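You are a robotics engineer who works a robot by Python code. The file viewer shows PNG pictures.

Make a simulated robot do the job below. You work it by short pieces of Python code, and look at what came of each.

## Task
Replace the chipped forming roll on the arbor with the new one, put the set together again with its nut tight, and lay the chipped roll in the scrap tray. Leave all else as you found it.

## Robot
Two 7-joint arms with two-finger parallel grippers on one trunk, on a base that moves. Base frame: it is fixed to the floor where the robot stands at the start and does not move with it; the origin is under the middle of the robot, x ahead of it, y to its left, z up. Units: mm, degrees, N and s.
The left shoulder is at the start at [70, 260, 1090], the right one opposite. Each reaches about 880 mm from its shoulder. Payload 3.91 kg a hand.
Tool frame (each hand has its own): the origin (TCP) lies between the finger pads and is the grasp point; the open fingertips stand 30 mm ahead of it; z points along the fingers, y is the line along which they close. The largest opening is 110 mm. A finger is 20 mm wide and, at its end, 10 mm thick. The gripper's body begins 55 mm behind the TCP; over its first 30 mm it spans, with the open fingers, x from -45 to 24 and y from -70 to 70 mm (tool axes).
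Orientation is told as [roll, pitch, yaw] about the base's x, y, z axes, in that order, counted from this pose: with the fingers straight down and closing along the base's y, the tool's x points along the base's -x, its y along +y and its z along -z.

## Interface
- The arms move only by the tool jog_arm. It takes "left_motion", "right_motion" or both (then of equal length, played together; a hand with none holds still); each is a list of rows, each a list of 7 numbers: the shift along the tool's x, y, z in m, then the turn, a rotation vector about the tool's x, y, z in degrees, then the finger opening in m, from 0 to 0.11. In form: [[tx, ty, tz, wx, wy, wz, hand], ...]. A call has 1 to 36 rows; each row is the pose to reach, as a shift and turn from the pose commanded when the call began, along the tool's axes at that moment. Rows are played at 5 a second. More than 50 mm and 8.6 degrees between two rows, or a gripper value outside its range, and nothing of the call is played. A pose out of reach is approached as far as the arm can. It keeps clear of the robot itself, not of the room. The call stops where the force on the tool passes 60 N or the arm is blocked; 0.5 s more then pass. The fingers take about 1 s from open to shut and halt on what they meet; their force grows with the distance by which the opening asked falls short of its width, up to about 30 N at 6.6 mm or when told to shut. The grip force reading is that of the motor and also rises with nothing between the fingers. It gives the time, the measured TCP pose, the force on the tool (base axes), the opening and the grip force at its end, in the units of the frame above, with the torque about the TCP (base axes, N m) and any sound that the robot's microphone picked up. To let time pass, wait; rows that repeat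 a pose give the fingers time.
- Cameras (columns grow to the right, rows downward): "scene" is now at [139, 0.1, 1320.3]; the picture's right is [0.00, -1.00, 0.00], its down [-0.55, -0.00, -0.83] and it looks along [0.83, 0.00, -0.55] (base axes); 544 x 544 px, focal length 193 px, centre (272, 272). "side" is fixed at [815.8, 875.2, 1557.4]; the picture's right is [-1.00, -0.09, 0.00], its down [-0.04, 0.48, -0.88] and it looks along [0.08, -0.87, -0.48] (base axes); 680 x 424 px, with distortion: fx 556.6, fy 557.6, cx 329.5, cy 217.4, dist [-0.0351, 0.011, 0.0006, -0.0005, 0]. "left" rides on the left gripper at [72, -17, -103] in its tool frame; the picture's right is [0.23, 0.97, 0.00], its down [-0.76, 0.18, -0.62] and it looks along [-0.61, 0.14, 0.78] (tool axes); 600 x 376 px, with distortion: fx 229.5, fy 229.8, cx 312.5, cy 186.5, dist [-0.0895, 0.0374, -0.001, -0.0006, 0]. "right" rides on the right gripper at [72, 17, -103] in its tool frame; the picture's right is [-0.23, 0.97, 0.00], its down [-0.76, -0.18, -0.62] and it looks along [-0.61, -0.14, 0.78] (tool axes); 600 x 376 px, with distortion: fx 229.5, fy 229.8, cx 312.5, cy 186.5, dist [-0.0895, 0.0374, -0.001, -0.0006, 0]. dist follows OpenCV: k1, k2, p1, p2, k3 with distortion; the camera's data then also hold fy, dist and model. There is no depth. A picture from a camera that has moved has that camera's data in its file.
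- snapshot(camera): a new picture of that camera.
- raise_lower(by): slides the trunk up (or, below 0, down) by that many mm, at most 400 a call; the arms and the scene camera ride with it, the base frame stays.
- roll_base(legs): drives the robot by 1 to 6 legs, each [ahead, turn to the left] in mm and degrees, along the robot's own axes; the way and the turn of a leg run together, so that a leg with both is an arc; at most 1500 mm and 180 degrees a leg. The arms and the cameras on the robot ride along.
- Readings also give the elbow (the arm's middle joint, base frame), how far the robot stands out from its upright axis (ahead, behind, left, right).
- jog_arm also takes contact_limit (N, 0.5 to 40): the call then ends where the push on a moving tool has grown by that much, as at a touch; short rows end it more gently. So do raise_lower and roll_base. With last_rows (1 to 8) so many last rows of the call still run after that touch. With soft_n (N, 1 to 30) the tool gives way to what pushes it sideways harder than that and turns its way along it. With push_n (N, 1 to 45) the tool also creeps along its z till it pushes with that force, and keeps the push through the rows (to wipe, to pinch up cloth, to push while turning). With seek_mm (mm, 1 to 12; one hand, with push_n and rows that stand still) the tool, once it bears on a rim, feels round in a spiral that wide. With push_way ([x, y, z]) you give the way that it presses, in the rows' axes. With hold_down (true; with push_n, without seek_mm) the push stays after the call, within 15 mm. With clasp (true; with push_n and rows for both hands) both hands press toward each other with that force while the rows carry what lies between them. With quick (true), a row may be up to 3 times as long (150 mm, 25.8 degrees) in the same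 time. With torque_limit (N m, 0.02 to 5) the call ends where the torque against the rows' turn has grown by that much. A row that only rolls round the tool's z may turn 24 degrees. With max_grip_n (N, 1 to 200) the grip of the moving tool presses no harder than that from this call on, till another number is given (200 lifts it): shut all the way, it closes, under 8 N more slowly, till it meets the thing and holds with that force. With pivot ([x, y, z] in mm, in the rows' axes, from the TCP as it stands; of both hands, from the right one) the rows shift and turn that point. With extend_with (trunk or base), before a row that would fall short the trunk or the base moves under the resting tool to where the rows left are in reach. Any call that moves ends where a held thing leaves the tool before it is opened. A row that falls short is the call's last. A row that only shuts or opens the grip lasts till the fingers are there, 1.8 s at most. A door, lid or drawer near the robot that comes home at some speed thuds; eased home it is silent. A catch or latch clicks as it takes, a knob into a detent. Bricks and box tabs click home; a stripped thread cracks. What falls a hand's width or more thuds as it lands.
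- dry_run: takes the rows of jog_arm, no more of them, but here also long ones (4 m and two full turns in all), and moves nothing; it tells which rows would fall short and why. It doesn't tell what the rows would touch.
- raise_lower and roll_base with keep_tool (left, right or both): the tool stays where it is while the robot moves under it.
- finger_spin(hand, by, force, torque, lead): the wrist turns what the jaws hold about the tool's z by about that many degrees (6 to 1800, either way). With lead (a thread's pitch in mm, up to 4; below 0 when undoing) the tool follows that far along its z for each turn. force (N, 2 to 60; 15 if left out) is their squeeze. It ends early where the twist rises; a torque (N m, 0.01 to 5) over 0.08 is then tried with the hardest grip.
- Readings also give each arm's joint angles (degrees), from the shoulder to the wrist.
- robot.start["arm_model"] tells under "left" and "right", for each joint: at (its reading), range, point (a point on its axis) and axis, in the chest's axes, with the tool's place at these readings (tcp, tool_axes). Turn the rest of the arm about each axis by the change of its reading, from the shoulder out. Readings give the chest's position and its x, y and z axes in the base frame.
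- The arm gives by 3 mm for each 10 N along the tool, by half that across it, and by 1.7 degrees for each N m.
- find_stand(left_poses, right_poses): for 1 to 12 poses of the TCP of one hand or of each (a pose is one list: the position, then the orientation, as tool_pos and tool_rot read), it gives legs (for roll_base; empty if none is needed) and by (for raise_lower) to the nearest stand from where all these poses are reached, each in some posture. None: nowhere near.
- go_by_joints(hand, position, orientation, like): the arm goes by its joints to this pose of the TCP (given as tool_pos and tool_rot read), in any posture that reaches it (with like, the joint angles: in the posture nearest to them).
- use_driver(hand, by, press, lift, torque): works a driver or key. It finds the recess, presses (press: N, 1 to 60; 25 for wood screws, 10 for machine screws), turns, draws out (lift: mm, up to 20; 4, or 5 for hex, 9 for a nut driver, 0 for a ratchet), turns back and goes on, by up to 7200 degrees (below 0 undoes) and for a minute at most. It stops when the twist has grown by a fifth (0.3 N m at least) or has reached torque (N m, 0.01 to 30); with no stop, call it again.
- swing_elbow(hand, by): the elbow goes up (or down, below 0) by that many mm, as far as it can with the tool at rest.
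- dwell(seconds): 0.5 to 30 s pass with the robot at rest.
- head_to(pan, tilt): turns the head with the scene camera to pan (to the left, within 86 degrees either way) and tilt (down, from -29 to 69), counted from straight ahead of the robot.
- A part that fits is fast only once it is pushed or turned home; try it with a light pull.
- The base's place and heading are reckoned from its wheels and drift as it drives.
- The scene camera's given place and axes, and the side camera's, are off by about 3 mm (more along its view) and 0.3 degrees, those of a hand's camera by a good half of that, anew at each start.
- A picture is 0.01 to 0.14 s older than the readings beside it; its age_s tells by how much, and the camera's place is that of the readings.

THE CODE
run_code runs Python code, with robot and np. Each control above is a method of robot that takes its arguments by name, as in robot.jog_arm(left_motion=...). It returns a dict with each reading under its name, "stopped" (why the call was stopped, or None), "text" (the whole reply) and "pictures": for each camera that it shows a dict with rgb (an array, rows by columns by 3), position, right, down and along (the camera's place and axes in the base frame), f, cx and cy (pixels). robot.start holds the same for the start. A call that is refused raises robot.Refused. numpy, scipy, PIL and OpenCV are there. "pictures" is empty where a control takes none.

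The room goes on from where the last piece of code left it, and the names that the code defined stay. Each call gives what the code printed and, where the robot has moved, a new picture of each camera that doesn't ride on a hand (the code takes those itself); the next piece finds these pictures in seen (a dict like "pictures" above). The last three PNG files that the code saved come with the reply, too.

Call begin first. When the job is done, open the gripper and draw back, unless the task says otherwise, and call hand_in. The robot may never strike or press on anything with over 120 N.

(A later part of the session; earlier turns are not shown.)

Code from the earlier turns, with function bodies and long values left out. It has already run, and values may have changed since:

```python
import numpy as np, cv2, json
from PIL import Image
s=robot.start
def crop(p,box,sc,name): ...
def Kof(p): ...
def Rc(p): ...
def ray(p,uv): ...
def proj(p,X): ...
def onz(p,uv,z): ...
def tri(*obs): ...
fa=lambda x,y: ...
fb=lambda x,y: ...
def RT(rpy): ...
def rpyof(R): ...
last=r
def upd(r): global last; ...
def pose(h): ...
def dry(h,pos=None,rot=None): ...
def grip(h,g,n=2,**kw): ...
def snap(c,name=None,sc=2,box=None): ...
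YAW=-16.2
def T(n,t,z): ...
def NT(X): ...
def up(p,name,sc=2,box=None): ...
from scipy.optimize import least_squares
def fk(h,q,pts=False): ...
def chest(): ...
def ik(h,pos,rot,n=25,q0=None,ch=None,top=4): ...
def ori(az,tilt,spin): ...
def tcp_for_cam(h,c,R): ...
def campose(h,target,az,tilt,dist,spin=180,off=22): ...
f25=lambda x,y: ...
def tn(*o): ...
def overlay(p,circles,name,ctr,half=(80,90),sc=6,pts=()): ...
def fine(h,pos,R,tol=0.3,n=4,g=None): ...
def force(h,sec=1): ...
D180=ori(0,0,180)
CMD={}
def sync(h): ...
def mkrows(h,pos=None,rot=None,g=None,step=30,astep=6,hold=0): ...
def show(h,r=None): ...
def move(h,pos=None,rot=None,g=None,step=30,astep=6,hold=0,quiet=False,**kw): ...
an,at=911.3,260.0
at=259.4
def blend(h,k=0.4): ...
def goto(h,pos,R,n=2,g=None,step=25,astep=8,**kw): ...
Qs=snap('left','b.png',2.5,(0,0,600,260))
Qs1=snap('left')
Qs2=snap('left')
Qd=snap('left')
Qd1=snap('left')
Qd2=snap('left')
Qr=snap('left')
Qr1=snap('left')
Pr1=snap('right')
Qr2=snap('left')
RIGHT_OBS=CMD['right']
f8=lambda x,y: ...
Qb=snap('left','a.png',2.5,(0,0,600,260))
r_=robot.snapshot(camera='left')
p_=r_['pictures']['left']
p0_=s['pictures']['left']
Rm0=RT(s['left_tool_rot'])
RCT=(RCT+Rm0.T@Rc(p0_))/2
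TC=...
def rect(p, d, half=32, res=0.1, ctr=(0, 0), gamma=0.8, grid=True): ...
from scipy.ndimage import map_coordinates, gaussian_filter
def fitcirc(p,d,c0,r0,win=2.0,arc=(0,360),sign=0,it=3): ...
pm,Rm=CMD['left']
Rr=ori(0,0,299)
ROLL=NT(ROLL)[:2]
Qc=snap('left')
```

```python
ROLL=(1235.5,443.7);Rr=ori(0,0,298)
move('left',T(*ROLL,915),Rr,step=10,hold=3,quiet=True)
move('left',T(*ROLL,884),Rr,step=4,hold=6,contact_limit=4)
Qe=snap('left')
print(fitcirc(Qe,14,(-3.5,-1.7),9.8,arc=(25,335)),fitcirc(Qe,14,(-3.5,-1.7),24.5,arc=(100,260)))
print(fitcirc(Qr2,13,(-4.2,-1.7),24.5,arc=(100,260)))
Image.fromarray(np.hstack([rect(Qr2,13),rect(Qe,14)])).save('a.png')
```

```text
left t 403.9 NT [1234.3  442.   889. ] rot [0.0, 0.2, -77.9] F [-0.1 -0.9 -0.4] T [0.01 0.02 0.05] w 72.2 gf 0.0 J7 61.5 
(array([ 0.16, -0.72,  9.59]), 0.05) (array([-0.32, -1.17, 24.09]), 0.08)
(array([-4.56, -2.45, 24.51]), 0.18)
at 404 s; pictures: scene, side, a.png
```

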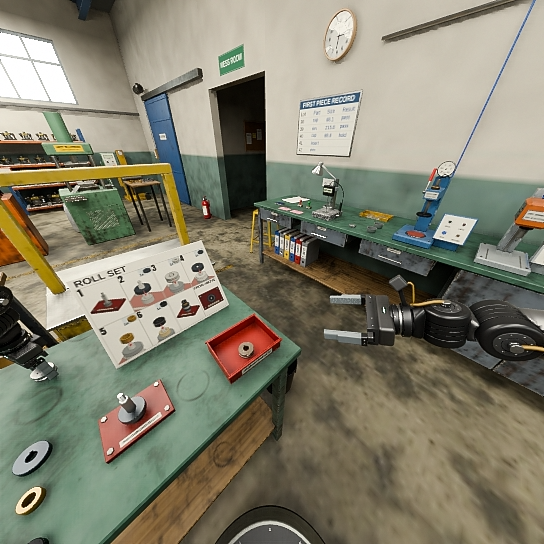

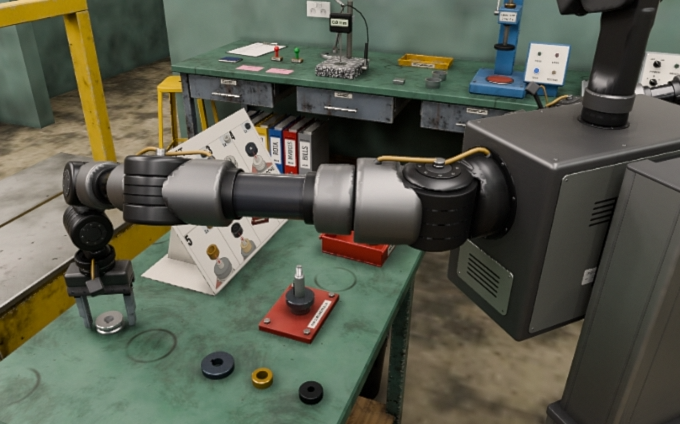

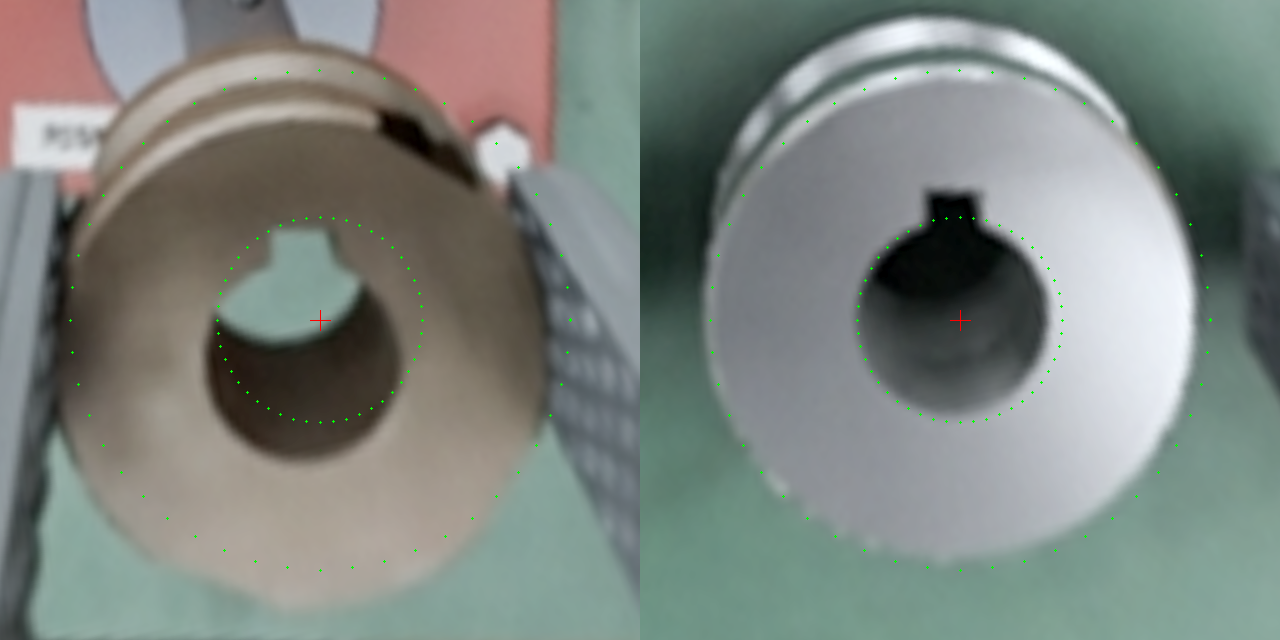

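```python
move('left',T(*ROLL,870),Rr,step=.7,contact_limit=3)
force('left')
zt=CMD['left'][0][2];print(zt)
Qe0=snap('left')
move('left',T(*ROLL,zt+3),Rr,step=2,hold=6)
Qe=snap('left')
for q in (Qe0,Qe): print(fitcirc(q,13,(-2.5,-1.0),9.8,arc=(25,335),win=3),fitcirc(q,13,(-2.5,-1.0),24.5,arc=(100,260),win=3))
Image.fromarray(np.hstack([rect(Qr2,13),rect(Qe,13)])).save('a.png')
```

```text
left t 406.6 NT [1235.5  443.1  880.2] rot [0.0, 0.2, -77.9] F [0.9 0.5 0. ] T [ 0.02  0.05 -0.02] w 72.2 gf 0.0 J7 61.5 STOP
   > stopped in row 11 (left hand): the force on the tool changed by as much as was asked; the commanded pose now lies on the row's line, as far along as the tool got
  at [1235.54  443.1   880.2 ] [0.0, 0.1, -77.9] F(n,t,z) [0.92 0.06 0.8 ] T [-0.02  0.04 -0.04] w 72.2 gf 0.0
880.2
left t 409.3 NT [1235.1  441.4  881.9] rot [0.0, 0.1, -77.9] F [ 0.7 -0.5 -0.2] T [-0.01  0.02 -0.02] w 72.2 gf 0.0 J7 61.7 
(array([-3.74, -0.25, 10.08]), 0.04) (array([-3.3 , -0.6 , 25.68]), 0.12)
(array([-2.6 ,  0.47,  9.91]), 0.07) (array([-2.06,  0.09, 25.26]), 0.13)
at 409 s; pictures: scene, side, a.png
```

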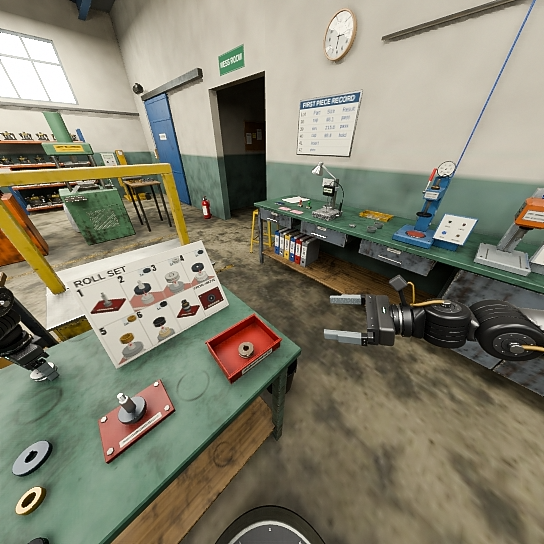

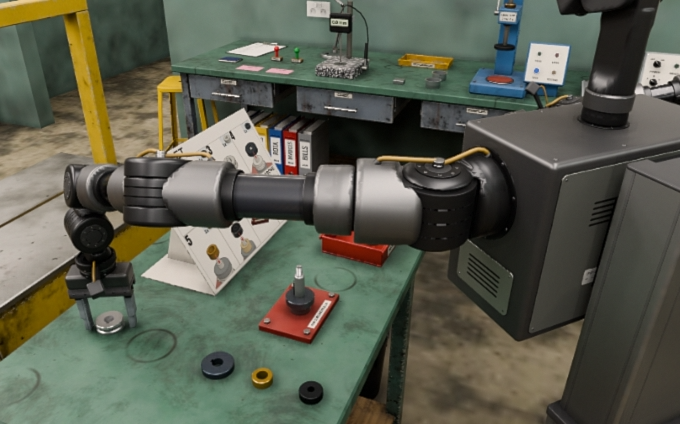

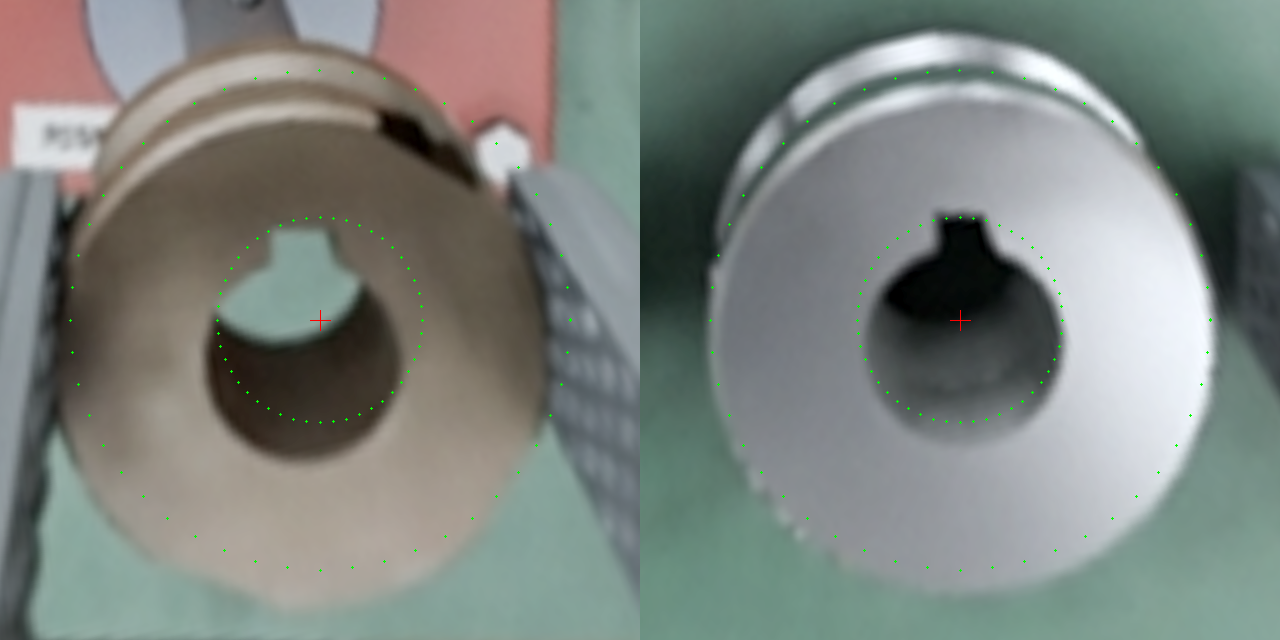

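```python
pm,Rm=CMD['left'];Rr=ori(0,0,299.5)
move('left',pm+Rm@np.array([1.0,2.0,0]),Rr,hold=6,g=60)
Qe=snap('left');print(fitcirc(Qe,13,(-3.5,-1.5),9.8,arc=(25,335)))
grip('left',0,n=5,max_grip_n=25)
force('left')
Qf=snap('left');print(fitcirc(Qf,13,(-3.5,-1.5),9.8,arc=(25,335)))
move('left',CMD['left'][0]+[0,0,60],None,step=8,hold=3)
force('left')
Qg=snap('left');print(fitcirc(Qg,13,(-3.5,-1.5),9.8,arc=(25,335)))
Image.fromarray(np.hstack([rect(Qr2,13),rect(Qg,13)])).save('a.png')
```

```text
left t 410.8 NT [1237.4  443.8  882. ] rot [0.1, 0.0, -76.9] F [0.  1.4 0. ] T [-0.02 -0.02 -0.01] w 59.7 gf 0.0 J7 62.2 
(array([-3.41, -2.03,  9.92]), 0.05)
left t 412.6 NT [1236.4  444.3  882.2] rot [0.1, 0.0, -76.9] F [-0.3 -0.1  1.1] T [0.03 0.05 0.03] w 50.1 gf 24.4 J7 62.0 
  at [1236.44  444.3   882.2 ] [0.1, 0.0, -76.9] F(n,t,z) [-0.01 -0.32  1.5 ] T [-0.1   0.01 -0.02] w 50.1 gf 23.7
(array([-2.65, -1.75,  9.84]), 0.05)
left t 416.1 NT [1236.2  444.2  941.9] rot [0.1, 0.0, -76.9] F [ 0.4 -0.7 -2.1] T [ 0.   -0.01  0.01] w 50.1 gf 23.7 J7 59.7 
  at [1236.28  444.15  941.9 ] [0.1, 0.0, -76.9] F(n,t,z) [ 0.44 -0.08 -2.9 ] T [-0.01 -0.01  0.  ] w 50.1 gf 24.1
(array([-2.51, -1.9 ,  9.99]), 0.05)
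at 417 s; pictures: scene, side, a.png
```

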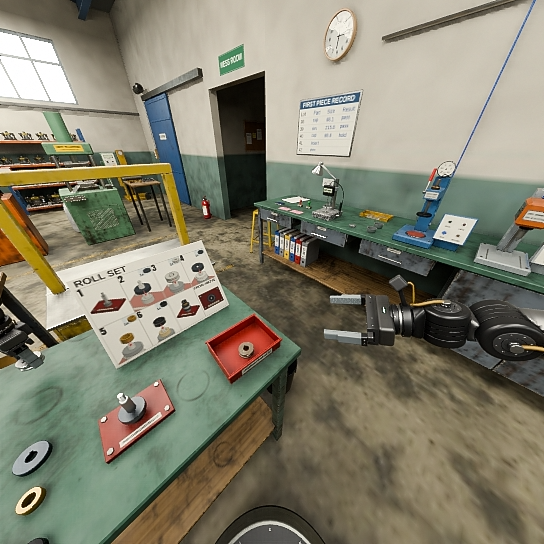

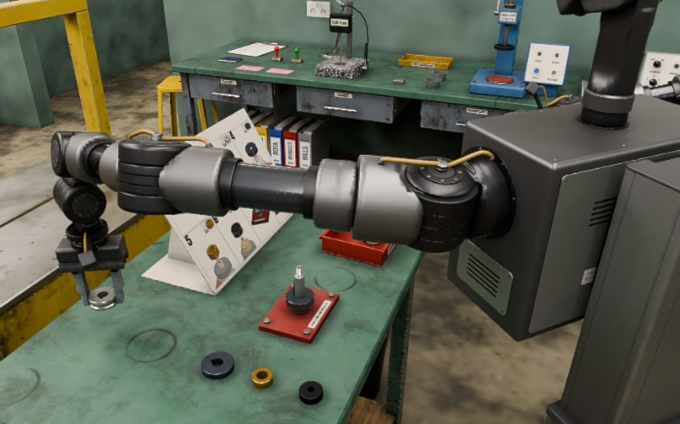

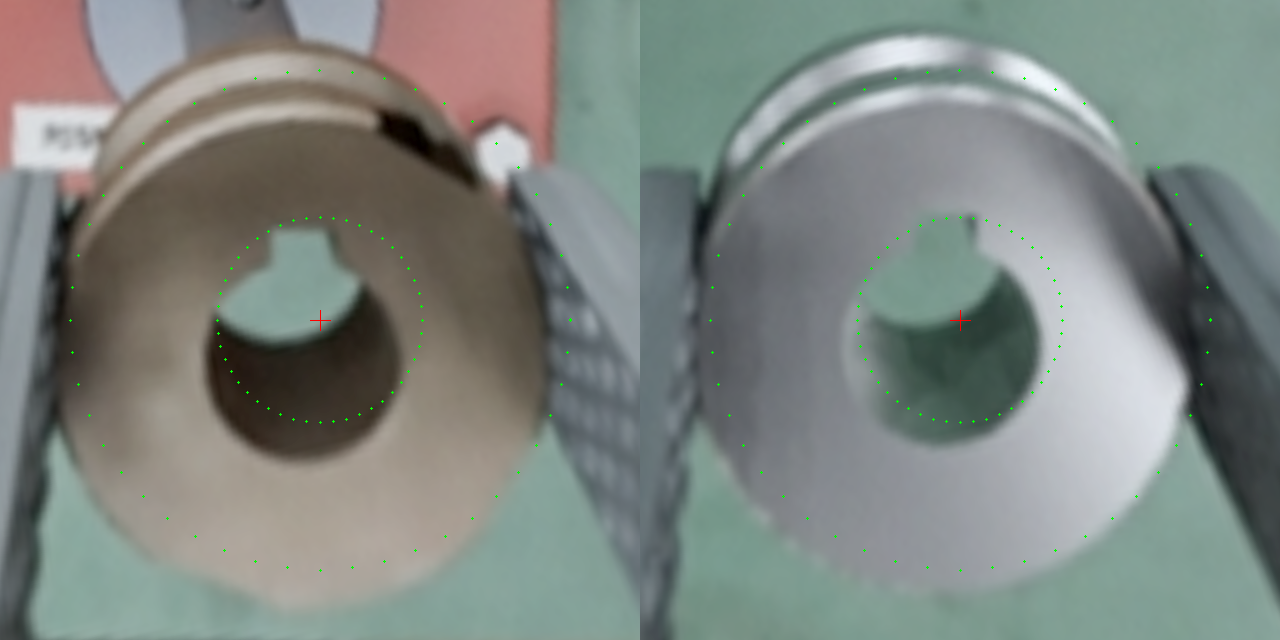

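```python
Image.fromarray(np.hstack([rect(Qr2,13,16,.05,(-4.2,-1.78),grid=False),rect(Qf,13,16,.05,(-2.65,-1.75),grid=False)])).save('a.png')
move('left',T(1200,450,960),ori(0,0,200),astep=8,step=20)
dry('left',T(1040,440,960),D180)
```

```text
left t 420.1 NT [1199.7  448.9  958.6] rot [-0.1, 0.0, -176.1] F [ 0.4 -0.6 -2.2] T [0.05 0.02 0.  ] w 50.1 gf 24.2 J7 -28.0 
left hand would fall short: row 4 (row 4: joint 3, 5 at its end (1 is at the shoulder); short by 30.0 mm and 4.0 degrees; another posture of the arm reaches the last pose; with extend_with the robot looks for a place from which the rows are in reach)
at 420 s; pictures: scene, side, a.png
```

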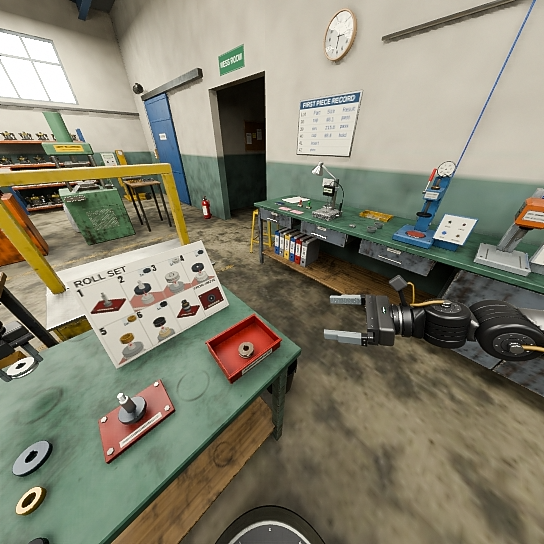

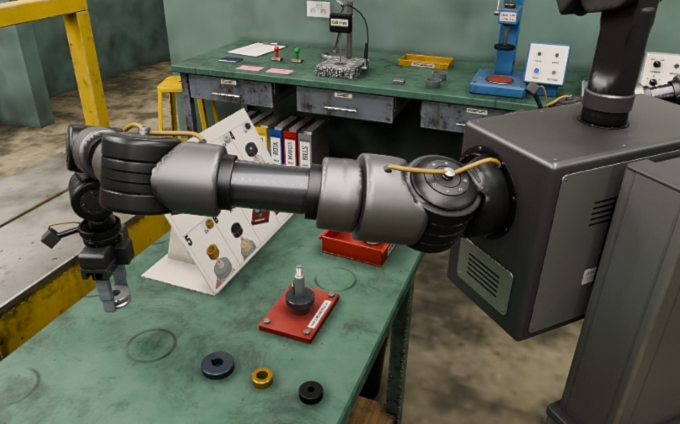

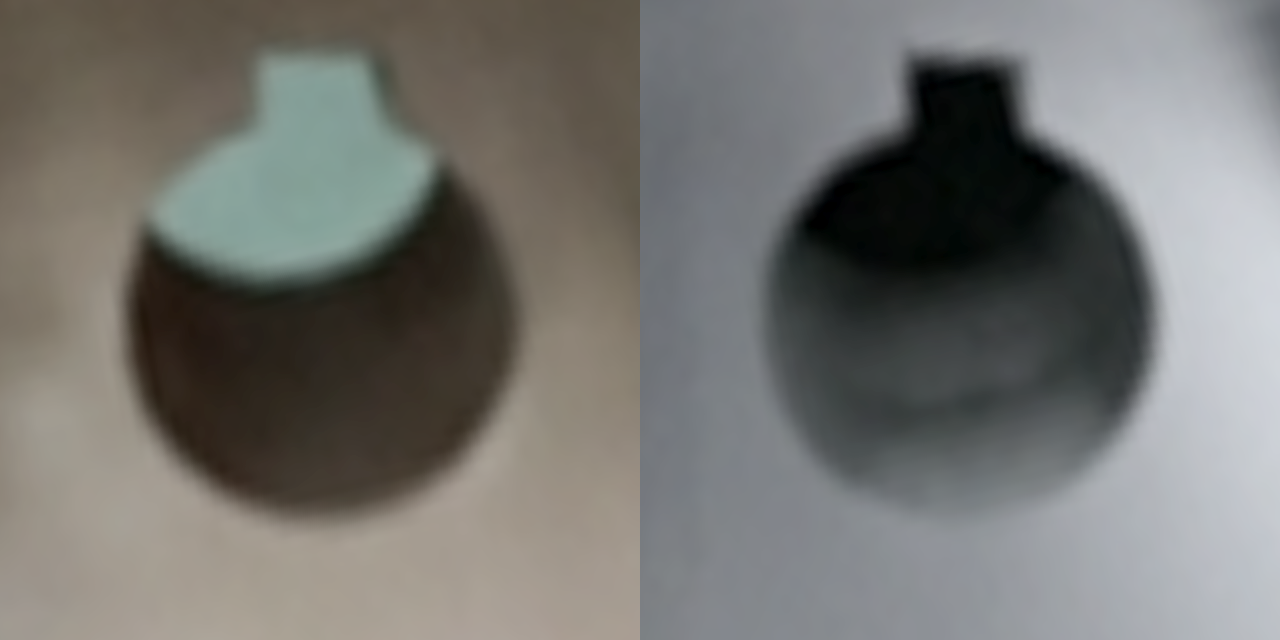

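```python
move('left',T(1140,440,965),D180,step=20,hold=2)
upd(robot.roll_base(legs=[[0,22]],keep_tool='left'));show('left');print(last['robot x, y, heading'],last['left_joint angles'])
upd(robot.dwell(seconds=1));sync('left')
dry('left',T(1000,420,1020),D180)
```

```text
left t 421.5 NT [1138.9  439.   962.6] rot [0.1, 0.4, 163.8] F [ 0.5 -0.1 -3.2] T [ 0.01 -0.02 -0.01] w 50.1 gf 23.9 J7 -35.5 
left t 425.5 NT [1140.3  433.6  963.5] rot [0.0, 0.2, 163.4] F [ 0.1  0.2 -3.1] T [-0.   -0.02  0.01] w 50.1 gf 23.8 J7 -36.6 
[469.4, 138.5, -38.4] [106.4, 37.0, -126.7, 69.0, -69.3, 21.4, -36.6]
every row is in reach
at 427 s; pictures: scene, side
```

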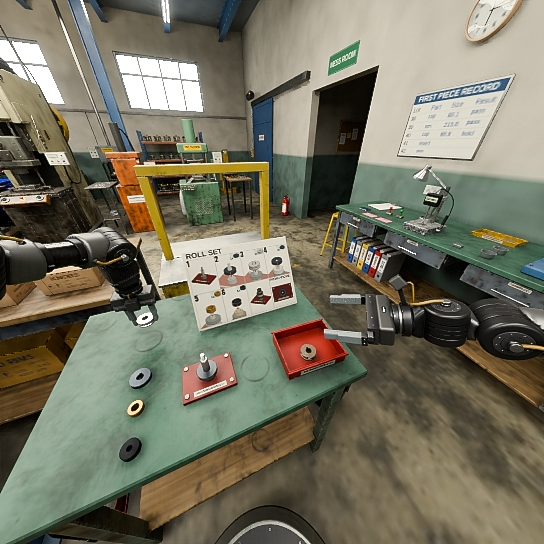

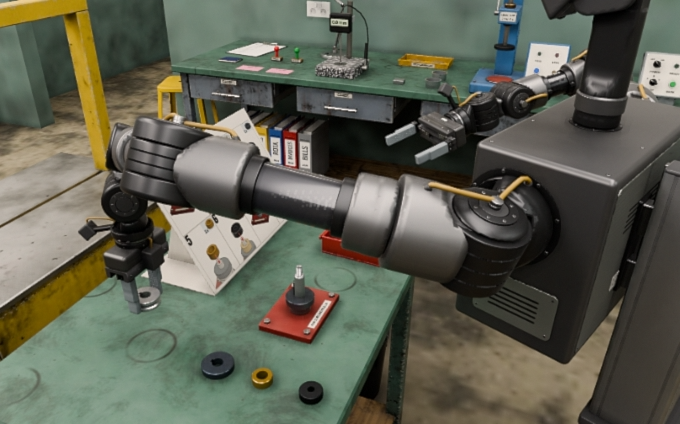

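```python
move('left',T(1000,420,1030),D180,step=20,hold=2)
upd(robot.roll_base(legs=[[0,22.3],[-25,0]],keep_tool='left'));show('left');print(last['robot x, y, heading'],last['left_joint angles'])
upd(robot.dwell(seconds=1));sync('left');sync('right');show('right')
goto('left',T(an,at,1030),D180,n=2)
Qh=snap('left');crop(Qh,(230,50,390,210),6,'b.png')
Image.fromarray(np.hstack([rect(Qr2,1015.5-869,80,.25,grid=False),rect(Qh,1030-869,80,.25,grid=False)])).save('a.png')
```

```text
left t 428.9 NT [1001.3  419.9 1028.9] rot [-0.2, 0.0, 163.9] F [ 0.8 -0.6 -1.5] T [-0.01 -0.   -0.02] w 50.1 gf 23.6 J7 -8.5 
left t 433.5 NT [1003.6  414.6 1027.8] rot [-0.2, -0.1, 163.5] F [-0.4  0.2 -2.8] T [-0.01 -0.02 -0.01] w 50.1 gf 23.4 J7 -26.8 
[449.5, 148.2, -17.2] [111.8, 10.6, -120.2, 74.7, -70.5, 27.2, -26.8]
right t 434.5 NT [ 858.1   94.8 1109.4] rot [0.4, 74.9, -126.1] F [-0.   0.1  0.6] T [ 0.02 -0.01 -0.01] w 110.1 gf 0.0 J7 -97.8 
left t 439.1 NT [ 912.3  261.5 1029.6] rot [0.2, 0.2, 163.9] F [ 0.7  0.4 -1.9] T [-0.01 -0.   -0.02] w 50.1 gf 23.9 J7 -1.2
at 439 s; pictures: scene, side, b.png, a.png
```

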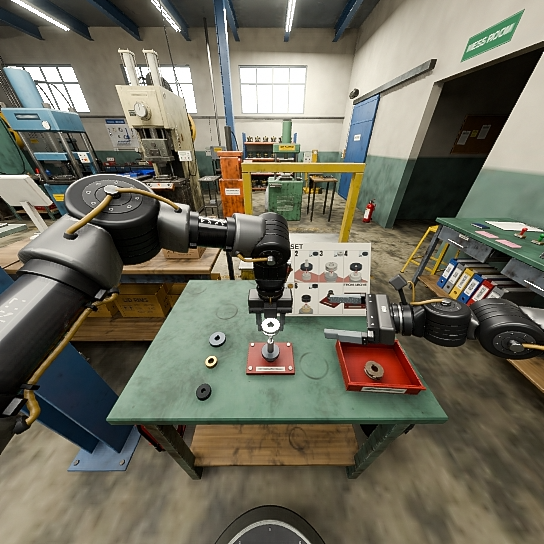

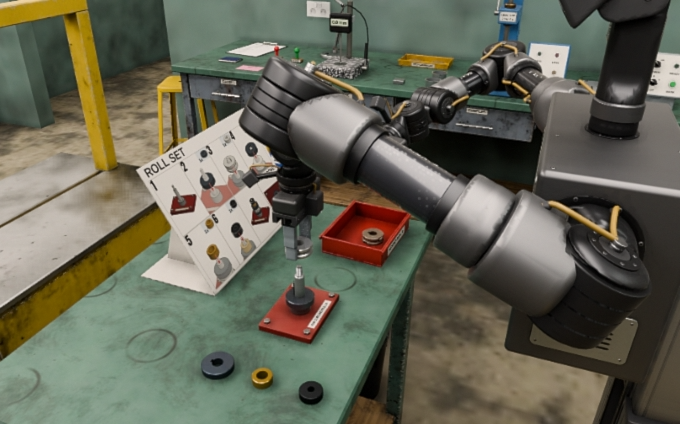

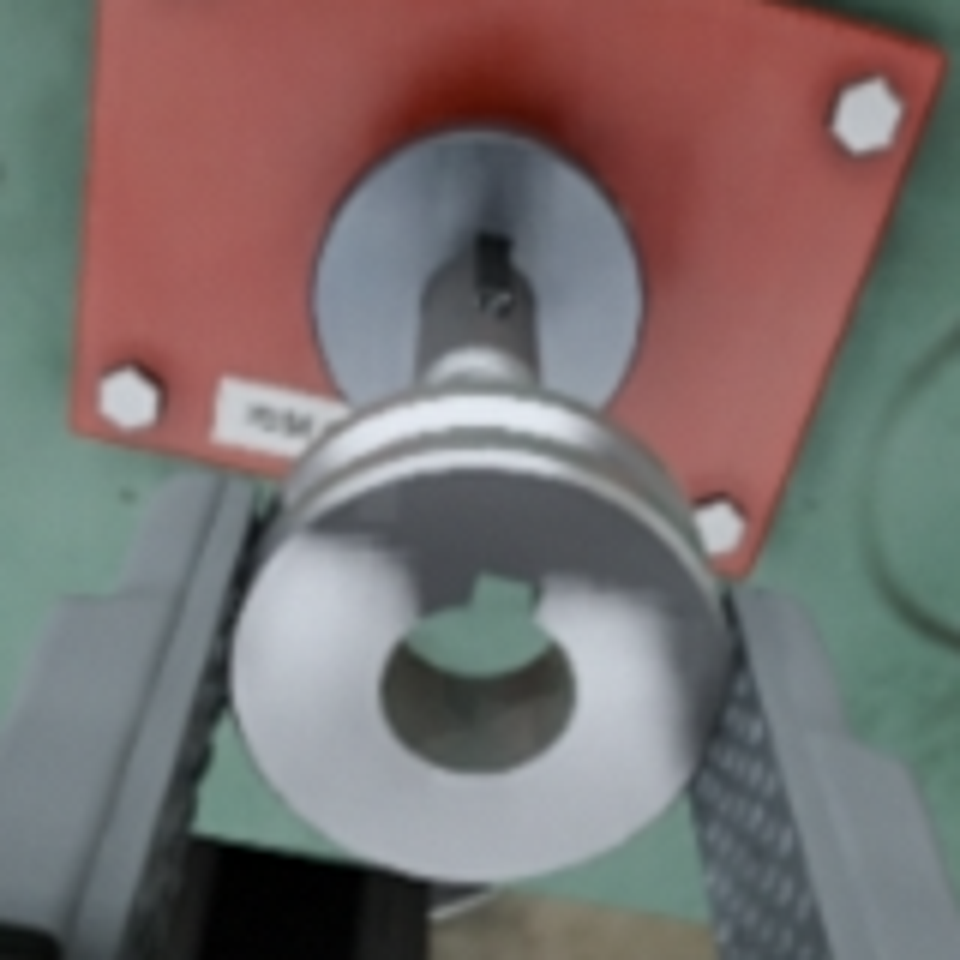

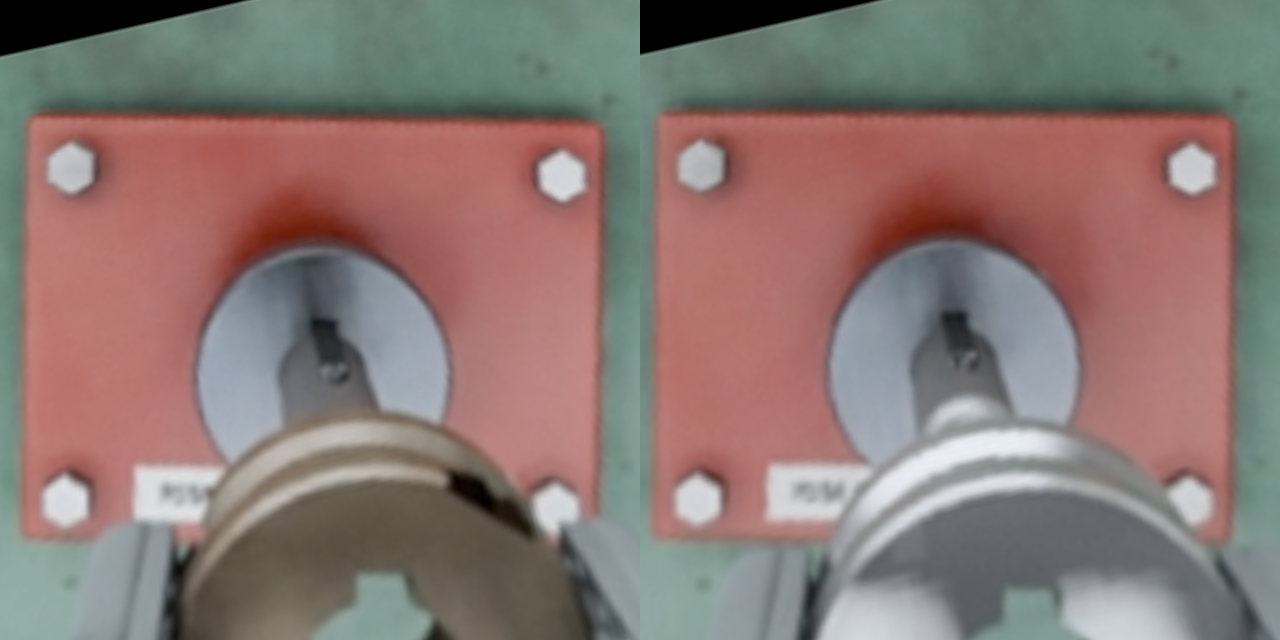

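```python
from scipy import ndimage as ndi
BOL=np.array([[41.5,-61.2],[41.5,61.2],[-41.5,-61.2],[-41.5,61.2]])
def bolts(p,ztcp,use=(0,1,2),c0=(-4,-2),verbose=False):
    d=ztcp-869;obs=[];idx=[]
    for i in use:
        c=BOL[i]+c0
        for k in range(2):
            im=rect(p,d,11,.1,c,gamma=1,grid=False).astype(float)
            g=im[...,1];gm=np.median(g[95:125,95:125]);bg=np.percentile(g,35)
            m=(g>(gm+bg)/2)&(im[...,0]-im[...,1]<25)&(im[...,1]-im[...,0]<12)
            m=ndi.binary_opening(m,iterations=6);lab,nl=ndi.label(m)
            l=lab[110,110]
            if l==0: break
            yy,xx=np.nonzero(lab==l);c=c+np.array([-(yy.mean()-109.5),xx.mean()-109.5])*.1
        if l and 60<len(yy)*.01<135: obs.append(c);idx.append(i)
        if verbose: print(i,c,l and len(yy)*.01)
    obs=np.array(obs);B=BOL[idx];cam=np.array([72,-17.])
    def f(q):
        a=np.radians(q[2]);Rm=np.array([[np.cos(a),np.sin(a)],[-np.sin(a),np.cos(a)]])
        X=B@Rm.T+q[:2]
        return (cam+(X-cam)*(d+103)/(d+103+q[3])-obs).ravel()
    z=least_squares(f,[0,0,0,0]);return z.x.round(2),len(idx),round(float(np.abs(z.fun).max()),2)
for n_,p_,z_ in [('Qs',Qs,1020),('Qs1',Qs1,965.5),('Qs2',Qs2,1020),('Qd',Qd,1010),('Qd1',Qd1,950.5),('Qd2',Qd2,1015),('Qr',Qr,1005),('Qr1',Qr1,930),('Qr2',Qr2,1015),('Qh',Qh,1030)]:
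    try: print(n_,bolts(p_,z_))
    except Exception as e: print(n_,e)
move('right',RIGHT_OBS[0]+[0,0,40],RIGHT_OBS[1],step=20,quiet=True)
move('right',*RIGHT_OBS,step=10,hold=2)
Ph=snap('right');overlay(Ph,[],'a.png',T(an,at,950),(55,75),7);
```

```text
Qs (array([-3.98, -1.93, -0.81, -2.12]), 3, 0.07)
Qs1 (array([-3.75, -2.35, -0.88, -1.68]), 3, 0.07)
Qs2 (array([-3.07, -2.59, -0.87, -1.61]), 3, 0.09)
Qd (array([-3.73, -2.73, -0.48, -1.06]), 3, 0.3)
Qd1 (array([-2.38, -1.84, -0.41, -0.82]), 2, 0.0)
Qd2 (array([-4.08, -2.  , -0.37, -2.07]), 3, 0.05)
Qr (array([-3.65, -1.98, -0.89, -1.08]), 2, 0.0)
Qr1 (array([-4.26, -2.03, -0.85,  0.43]), 3, 0.06)
Qr2 (array([-4.48, -1.65, -0.9 , -0.83]), 3, 0.09)
Qh (array([-3.38, -3.79, -0.37, -1.74]), 3, 0.11)
right t 442.1 NT [845.6 133.7 965.4] rot [-0.2, 75.4, -126.8] F [ 0.8 -0.1  0. ] T [-0.01  0.02 -0.02] w 110.1 gf 0.1 J7 -118.5
at 442 s; pictures: scene, side, a.png
```

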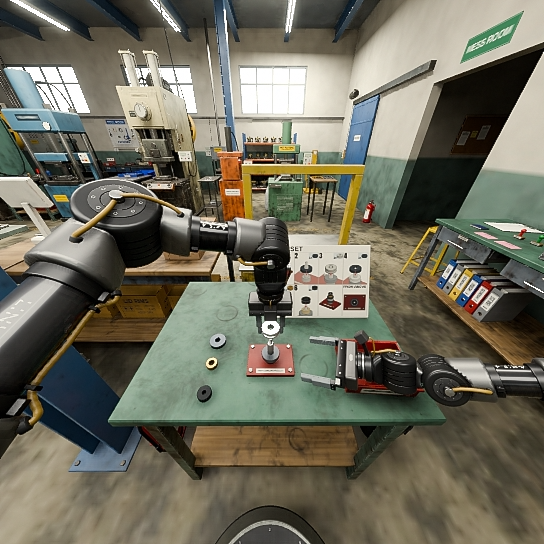

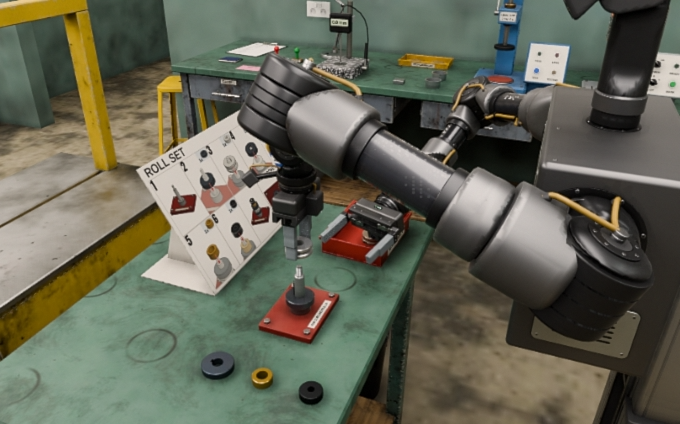

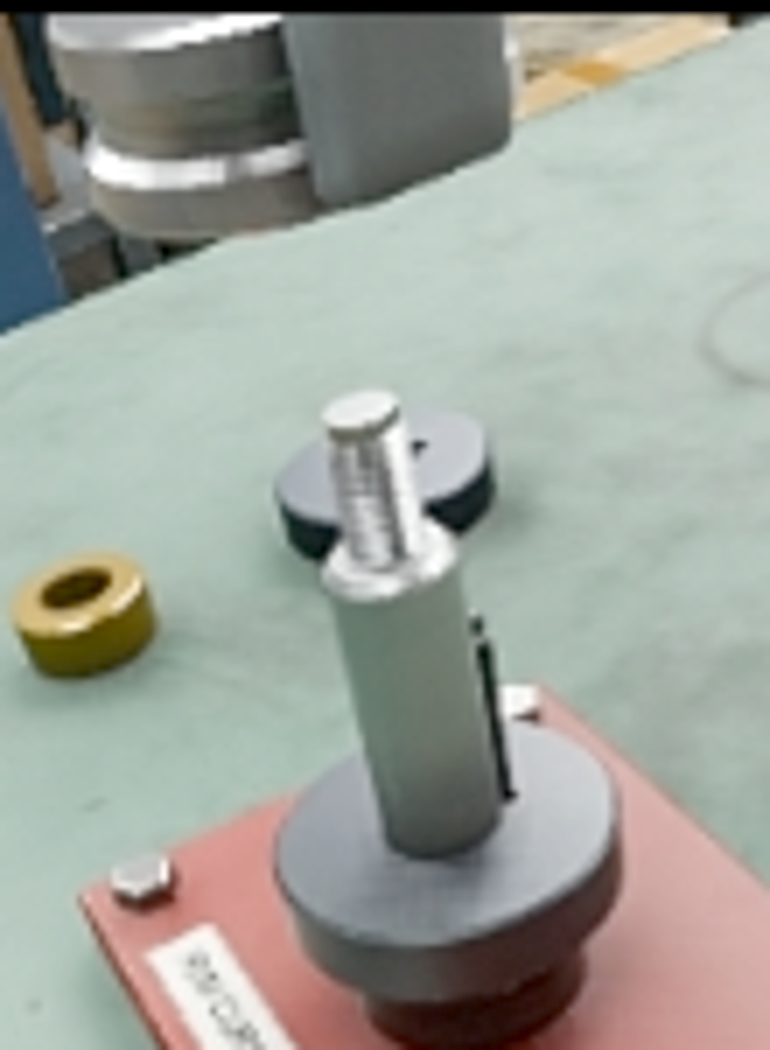

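```python
def spin_of(R): return (rpyof(R)[2]-YAW)%360
def servo(tg,n=3,tol=.25):
    for k in range(n):
        q=snap('left');pm,Rm=CMD['left']
        b,m,e=bolts(q,pm[2],c0=tg[:2]);ex=b[:3]-np.array(tg)
        print('servo',b,m,e,'err',ex,'cmd',NT(pm),round(spin_of(Rm),1))
        if np.abs(ex[:2]).max()<tol and abs(ex[2])<.4: break
        if k==n-1 or np.abs(ex[:2]).max()>5: break
        move('left',pm+Rm@np.array([ex[0],ex[1],0]),ori(0,0,spin_of(Rm)+ex[2]),hold=6,quiet=True)
    return q
def down(z,step=2,lim=5,hold=0):
    pm,Rm=CMD['left'];return move('left',[pm[0],pm[1],z],None,step=step,contact_limit=lim,hold=hold)
TG=(-2.6,-2.05,-1.6)
servo(TG)
down(1005,5,hold=4);servo(TG)
down(983,2,hold=4)
if not last['stopped']: q=servo(TG)
Ph=snap('right');overlay(Ph,[],'a.png',T(an,at,940),(55,70),7);
Image.fromarray(rect(snap('left'),13)).save('b.png')
```

```text
servo [-3.44 -3.78 -0.36 -1.76] 3 0.13 err [-0.84 -1.73  1.24] cmd [ 911.3  259.4 1030. ] 180.0
servo [-3.41 -1.12 -1.48 -1.94] 3 0.06 err [-0.81  0.93  0.12] cmd [ 910.46  261.13 1030.  ] 181.2
servo [-2.31 -2.24 -1.42 -0.85] 3 0.04 err [ 0.29 -0.19  0.18] cmd [ 909.67  260.18 1030.  ] 181.4
left t 447.1 NT [ 909.5  261.7 1005.4] rot [-0.3, 0.1, 164.9] F [-0.8  0.3 -2.1] T [ 0.01 -0.02  0.04] w 50.1 gf 24.1 J7 0.4 
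servo [-1.43 -1.84 -1.48 -0.98] 3 0.05 err [1.17 0.21 0.12] cmd [ 909.67  260.18 1005.  ] 181.4
servo [-2.81 -1.98 -1.46 -0.97] 3 0.07 err [-0.21  0.07  0.14] cmd [ 910.84  260.   1005.  ] 181.5
left t 451.8 NT [911.3 261.  984. ] rot [-0.3, 0.1, 164.9] F [-0.4 -0.2 -2.4] T [-0.02  0.    0.03] w 50.1 gf 23.7 J7 0.2 
servo [-2.7  -2.09 -1.47 -0.69] 3 0.08 err [-0.1  -0.04  0.13] cmd [910.84 260.   983.  ] 181.5
at 452 s; pictures: scene, side, a.png, b.png
```

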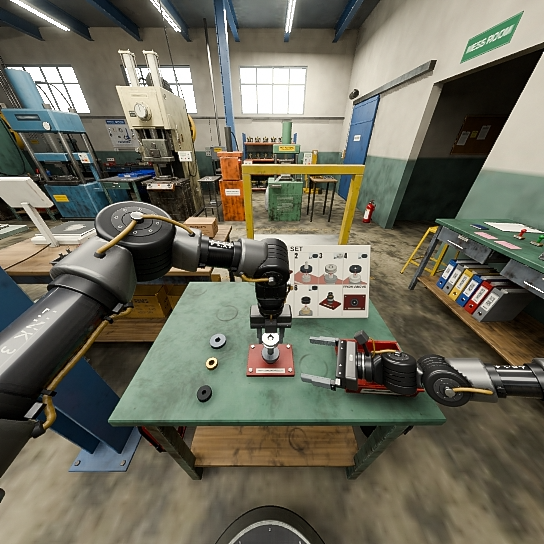

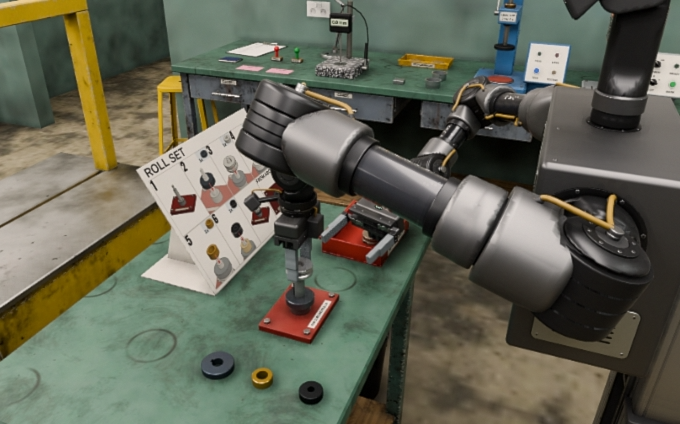

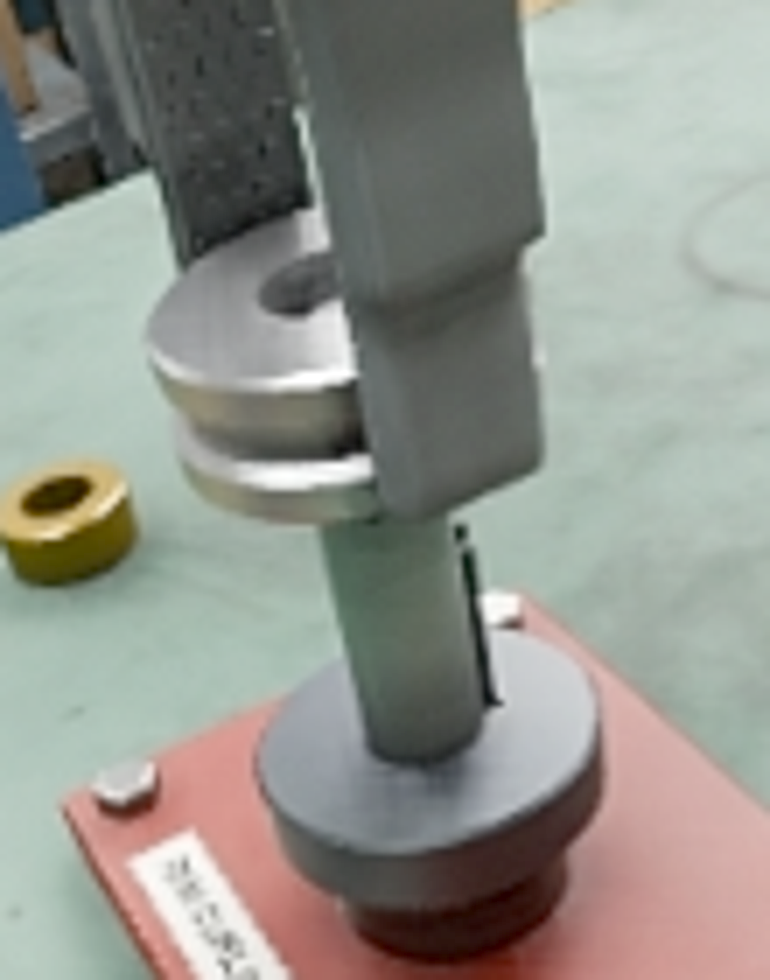

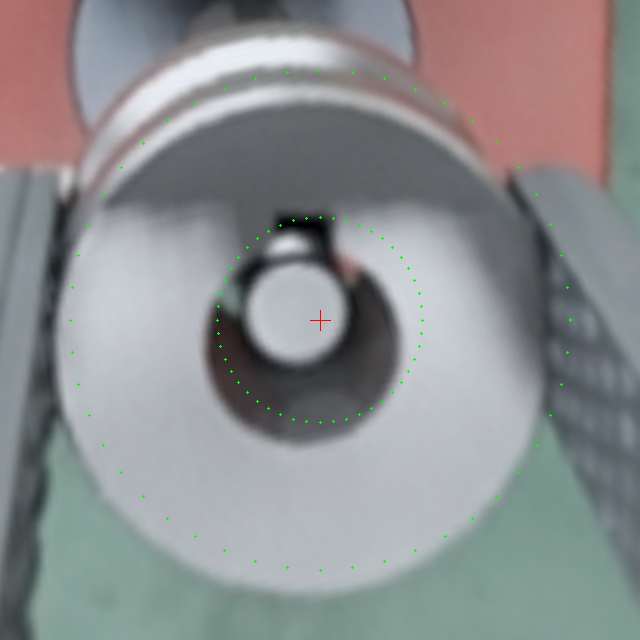

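```python
down(966,1,lim=5);force('left')
if CMD['left'][0][2]<967:
    down(950,1,lim=5);force('left')
Ph=snap('right');overlay(Ph,[],'a.png',T(an,at,930),(55,70),7);
```

```text
left t 455.6 NT [910.2 260.3 967.1] rot [-0.3, 0.2, 165.0] F [ 1.9  0.4 -2.2] T [ 0.   -0.07  0.02] w 50.1 gf 23.1 J7 0.1 
  at [910.23 260.28 967.1 ] [-0.3, 0.2, 165.0] F(n,t,z) [ 1.25  1.09 -1.5 ] T [ 0.03 -0.06 -0.01] w 50.1 gf 24.1
left t 460.2 NT [910.5 261.1 949.2] rot [-0.3, 0.0, 164.9] F [ 1.2  1.4 -2.8] T [-0.02  0.02  0.01] w 50.1 gf 24.1 J7 -0.4 
  at [910.73 261.05 949.4 ] [-0.3, 0.1, 164.9] F(n,t,z) [-1.22  0.27 -1.8 ] T [-0.    0.01  0.03] w 50.1 gf 23.2
at 461 s; pictures: scene, side, a.png
```

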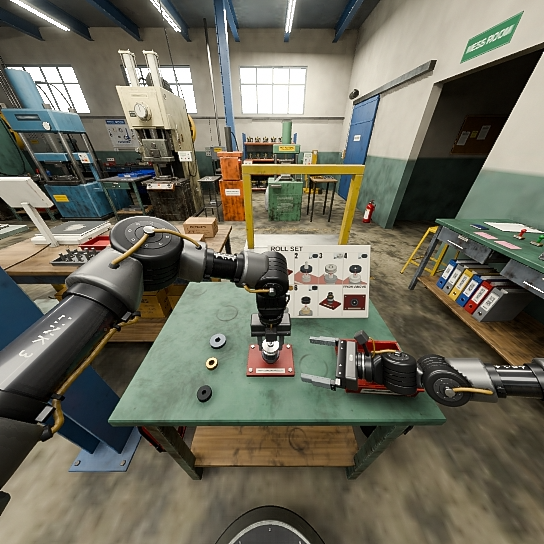

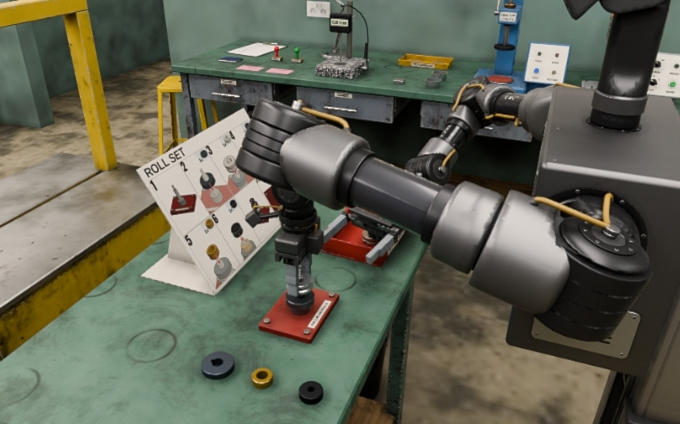

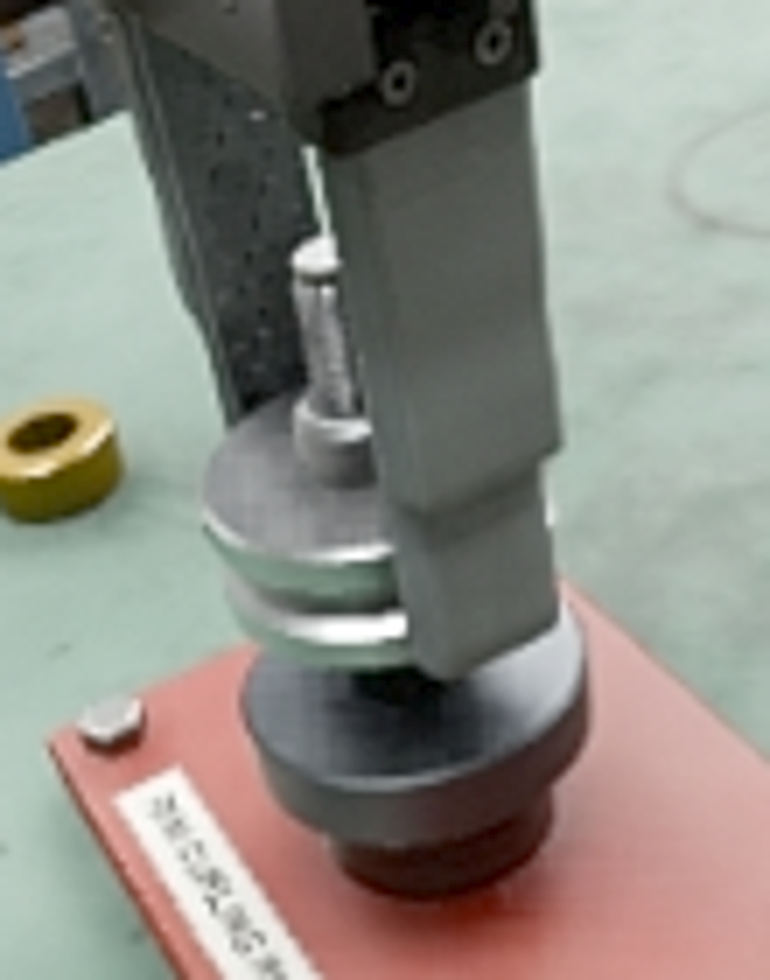

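```python
down(924,1,lim=6);force('left')
print(CMD['left'][0][2])
Qi=snap('left');print(bolts(Qi,CMD['left'][0][2]),bolts(Qr1,CMD['left'][0][2]))
Ph=snap('right');a,_=overlay(Pr1,[],None,T(an,at,920),(45,60),7);b,_=overlay(Ph,[],None,T(an,at,920),(45,60),7)
Image.fromarray(np.hstack([a,b])).save('a.png')
```

```text
left t 466.6 NT [910.4 261.1 930.2] rot [-0.1, 0.0, 165.0] F [-0.6 -0.9 -3.1] T [-0.05 -0.02  0.02] w 50.1 gf 24.1 J7 -0.8 STOP
   > stopped in row 24 (left hand): the force on the tool changed by as much as was asked; the commanded pose now lies on the row's line, as far along as the tool got
  at [910.51 261.09 930.2 ] [-0.1, 0.0, 165.0] F(n,t,z) [ 0.04  0.22 -2.4 ] T [ 0.01 -0.02 -0.01] w 50.1 gf 23.8
930.2
(array([-2.92, -2.19, -1.3 ,  0.29]), 3, 0.22) (array([-4.26, -2.03, -0.85,  0.23]), 3, 0.06)
at 468 s; pictures: scene, side, a.png
```

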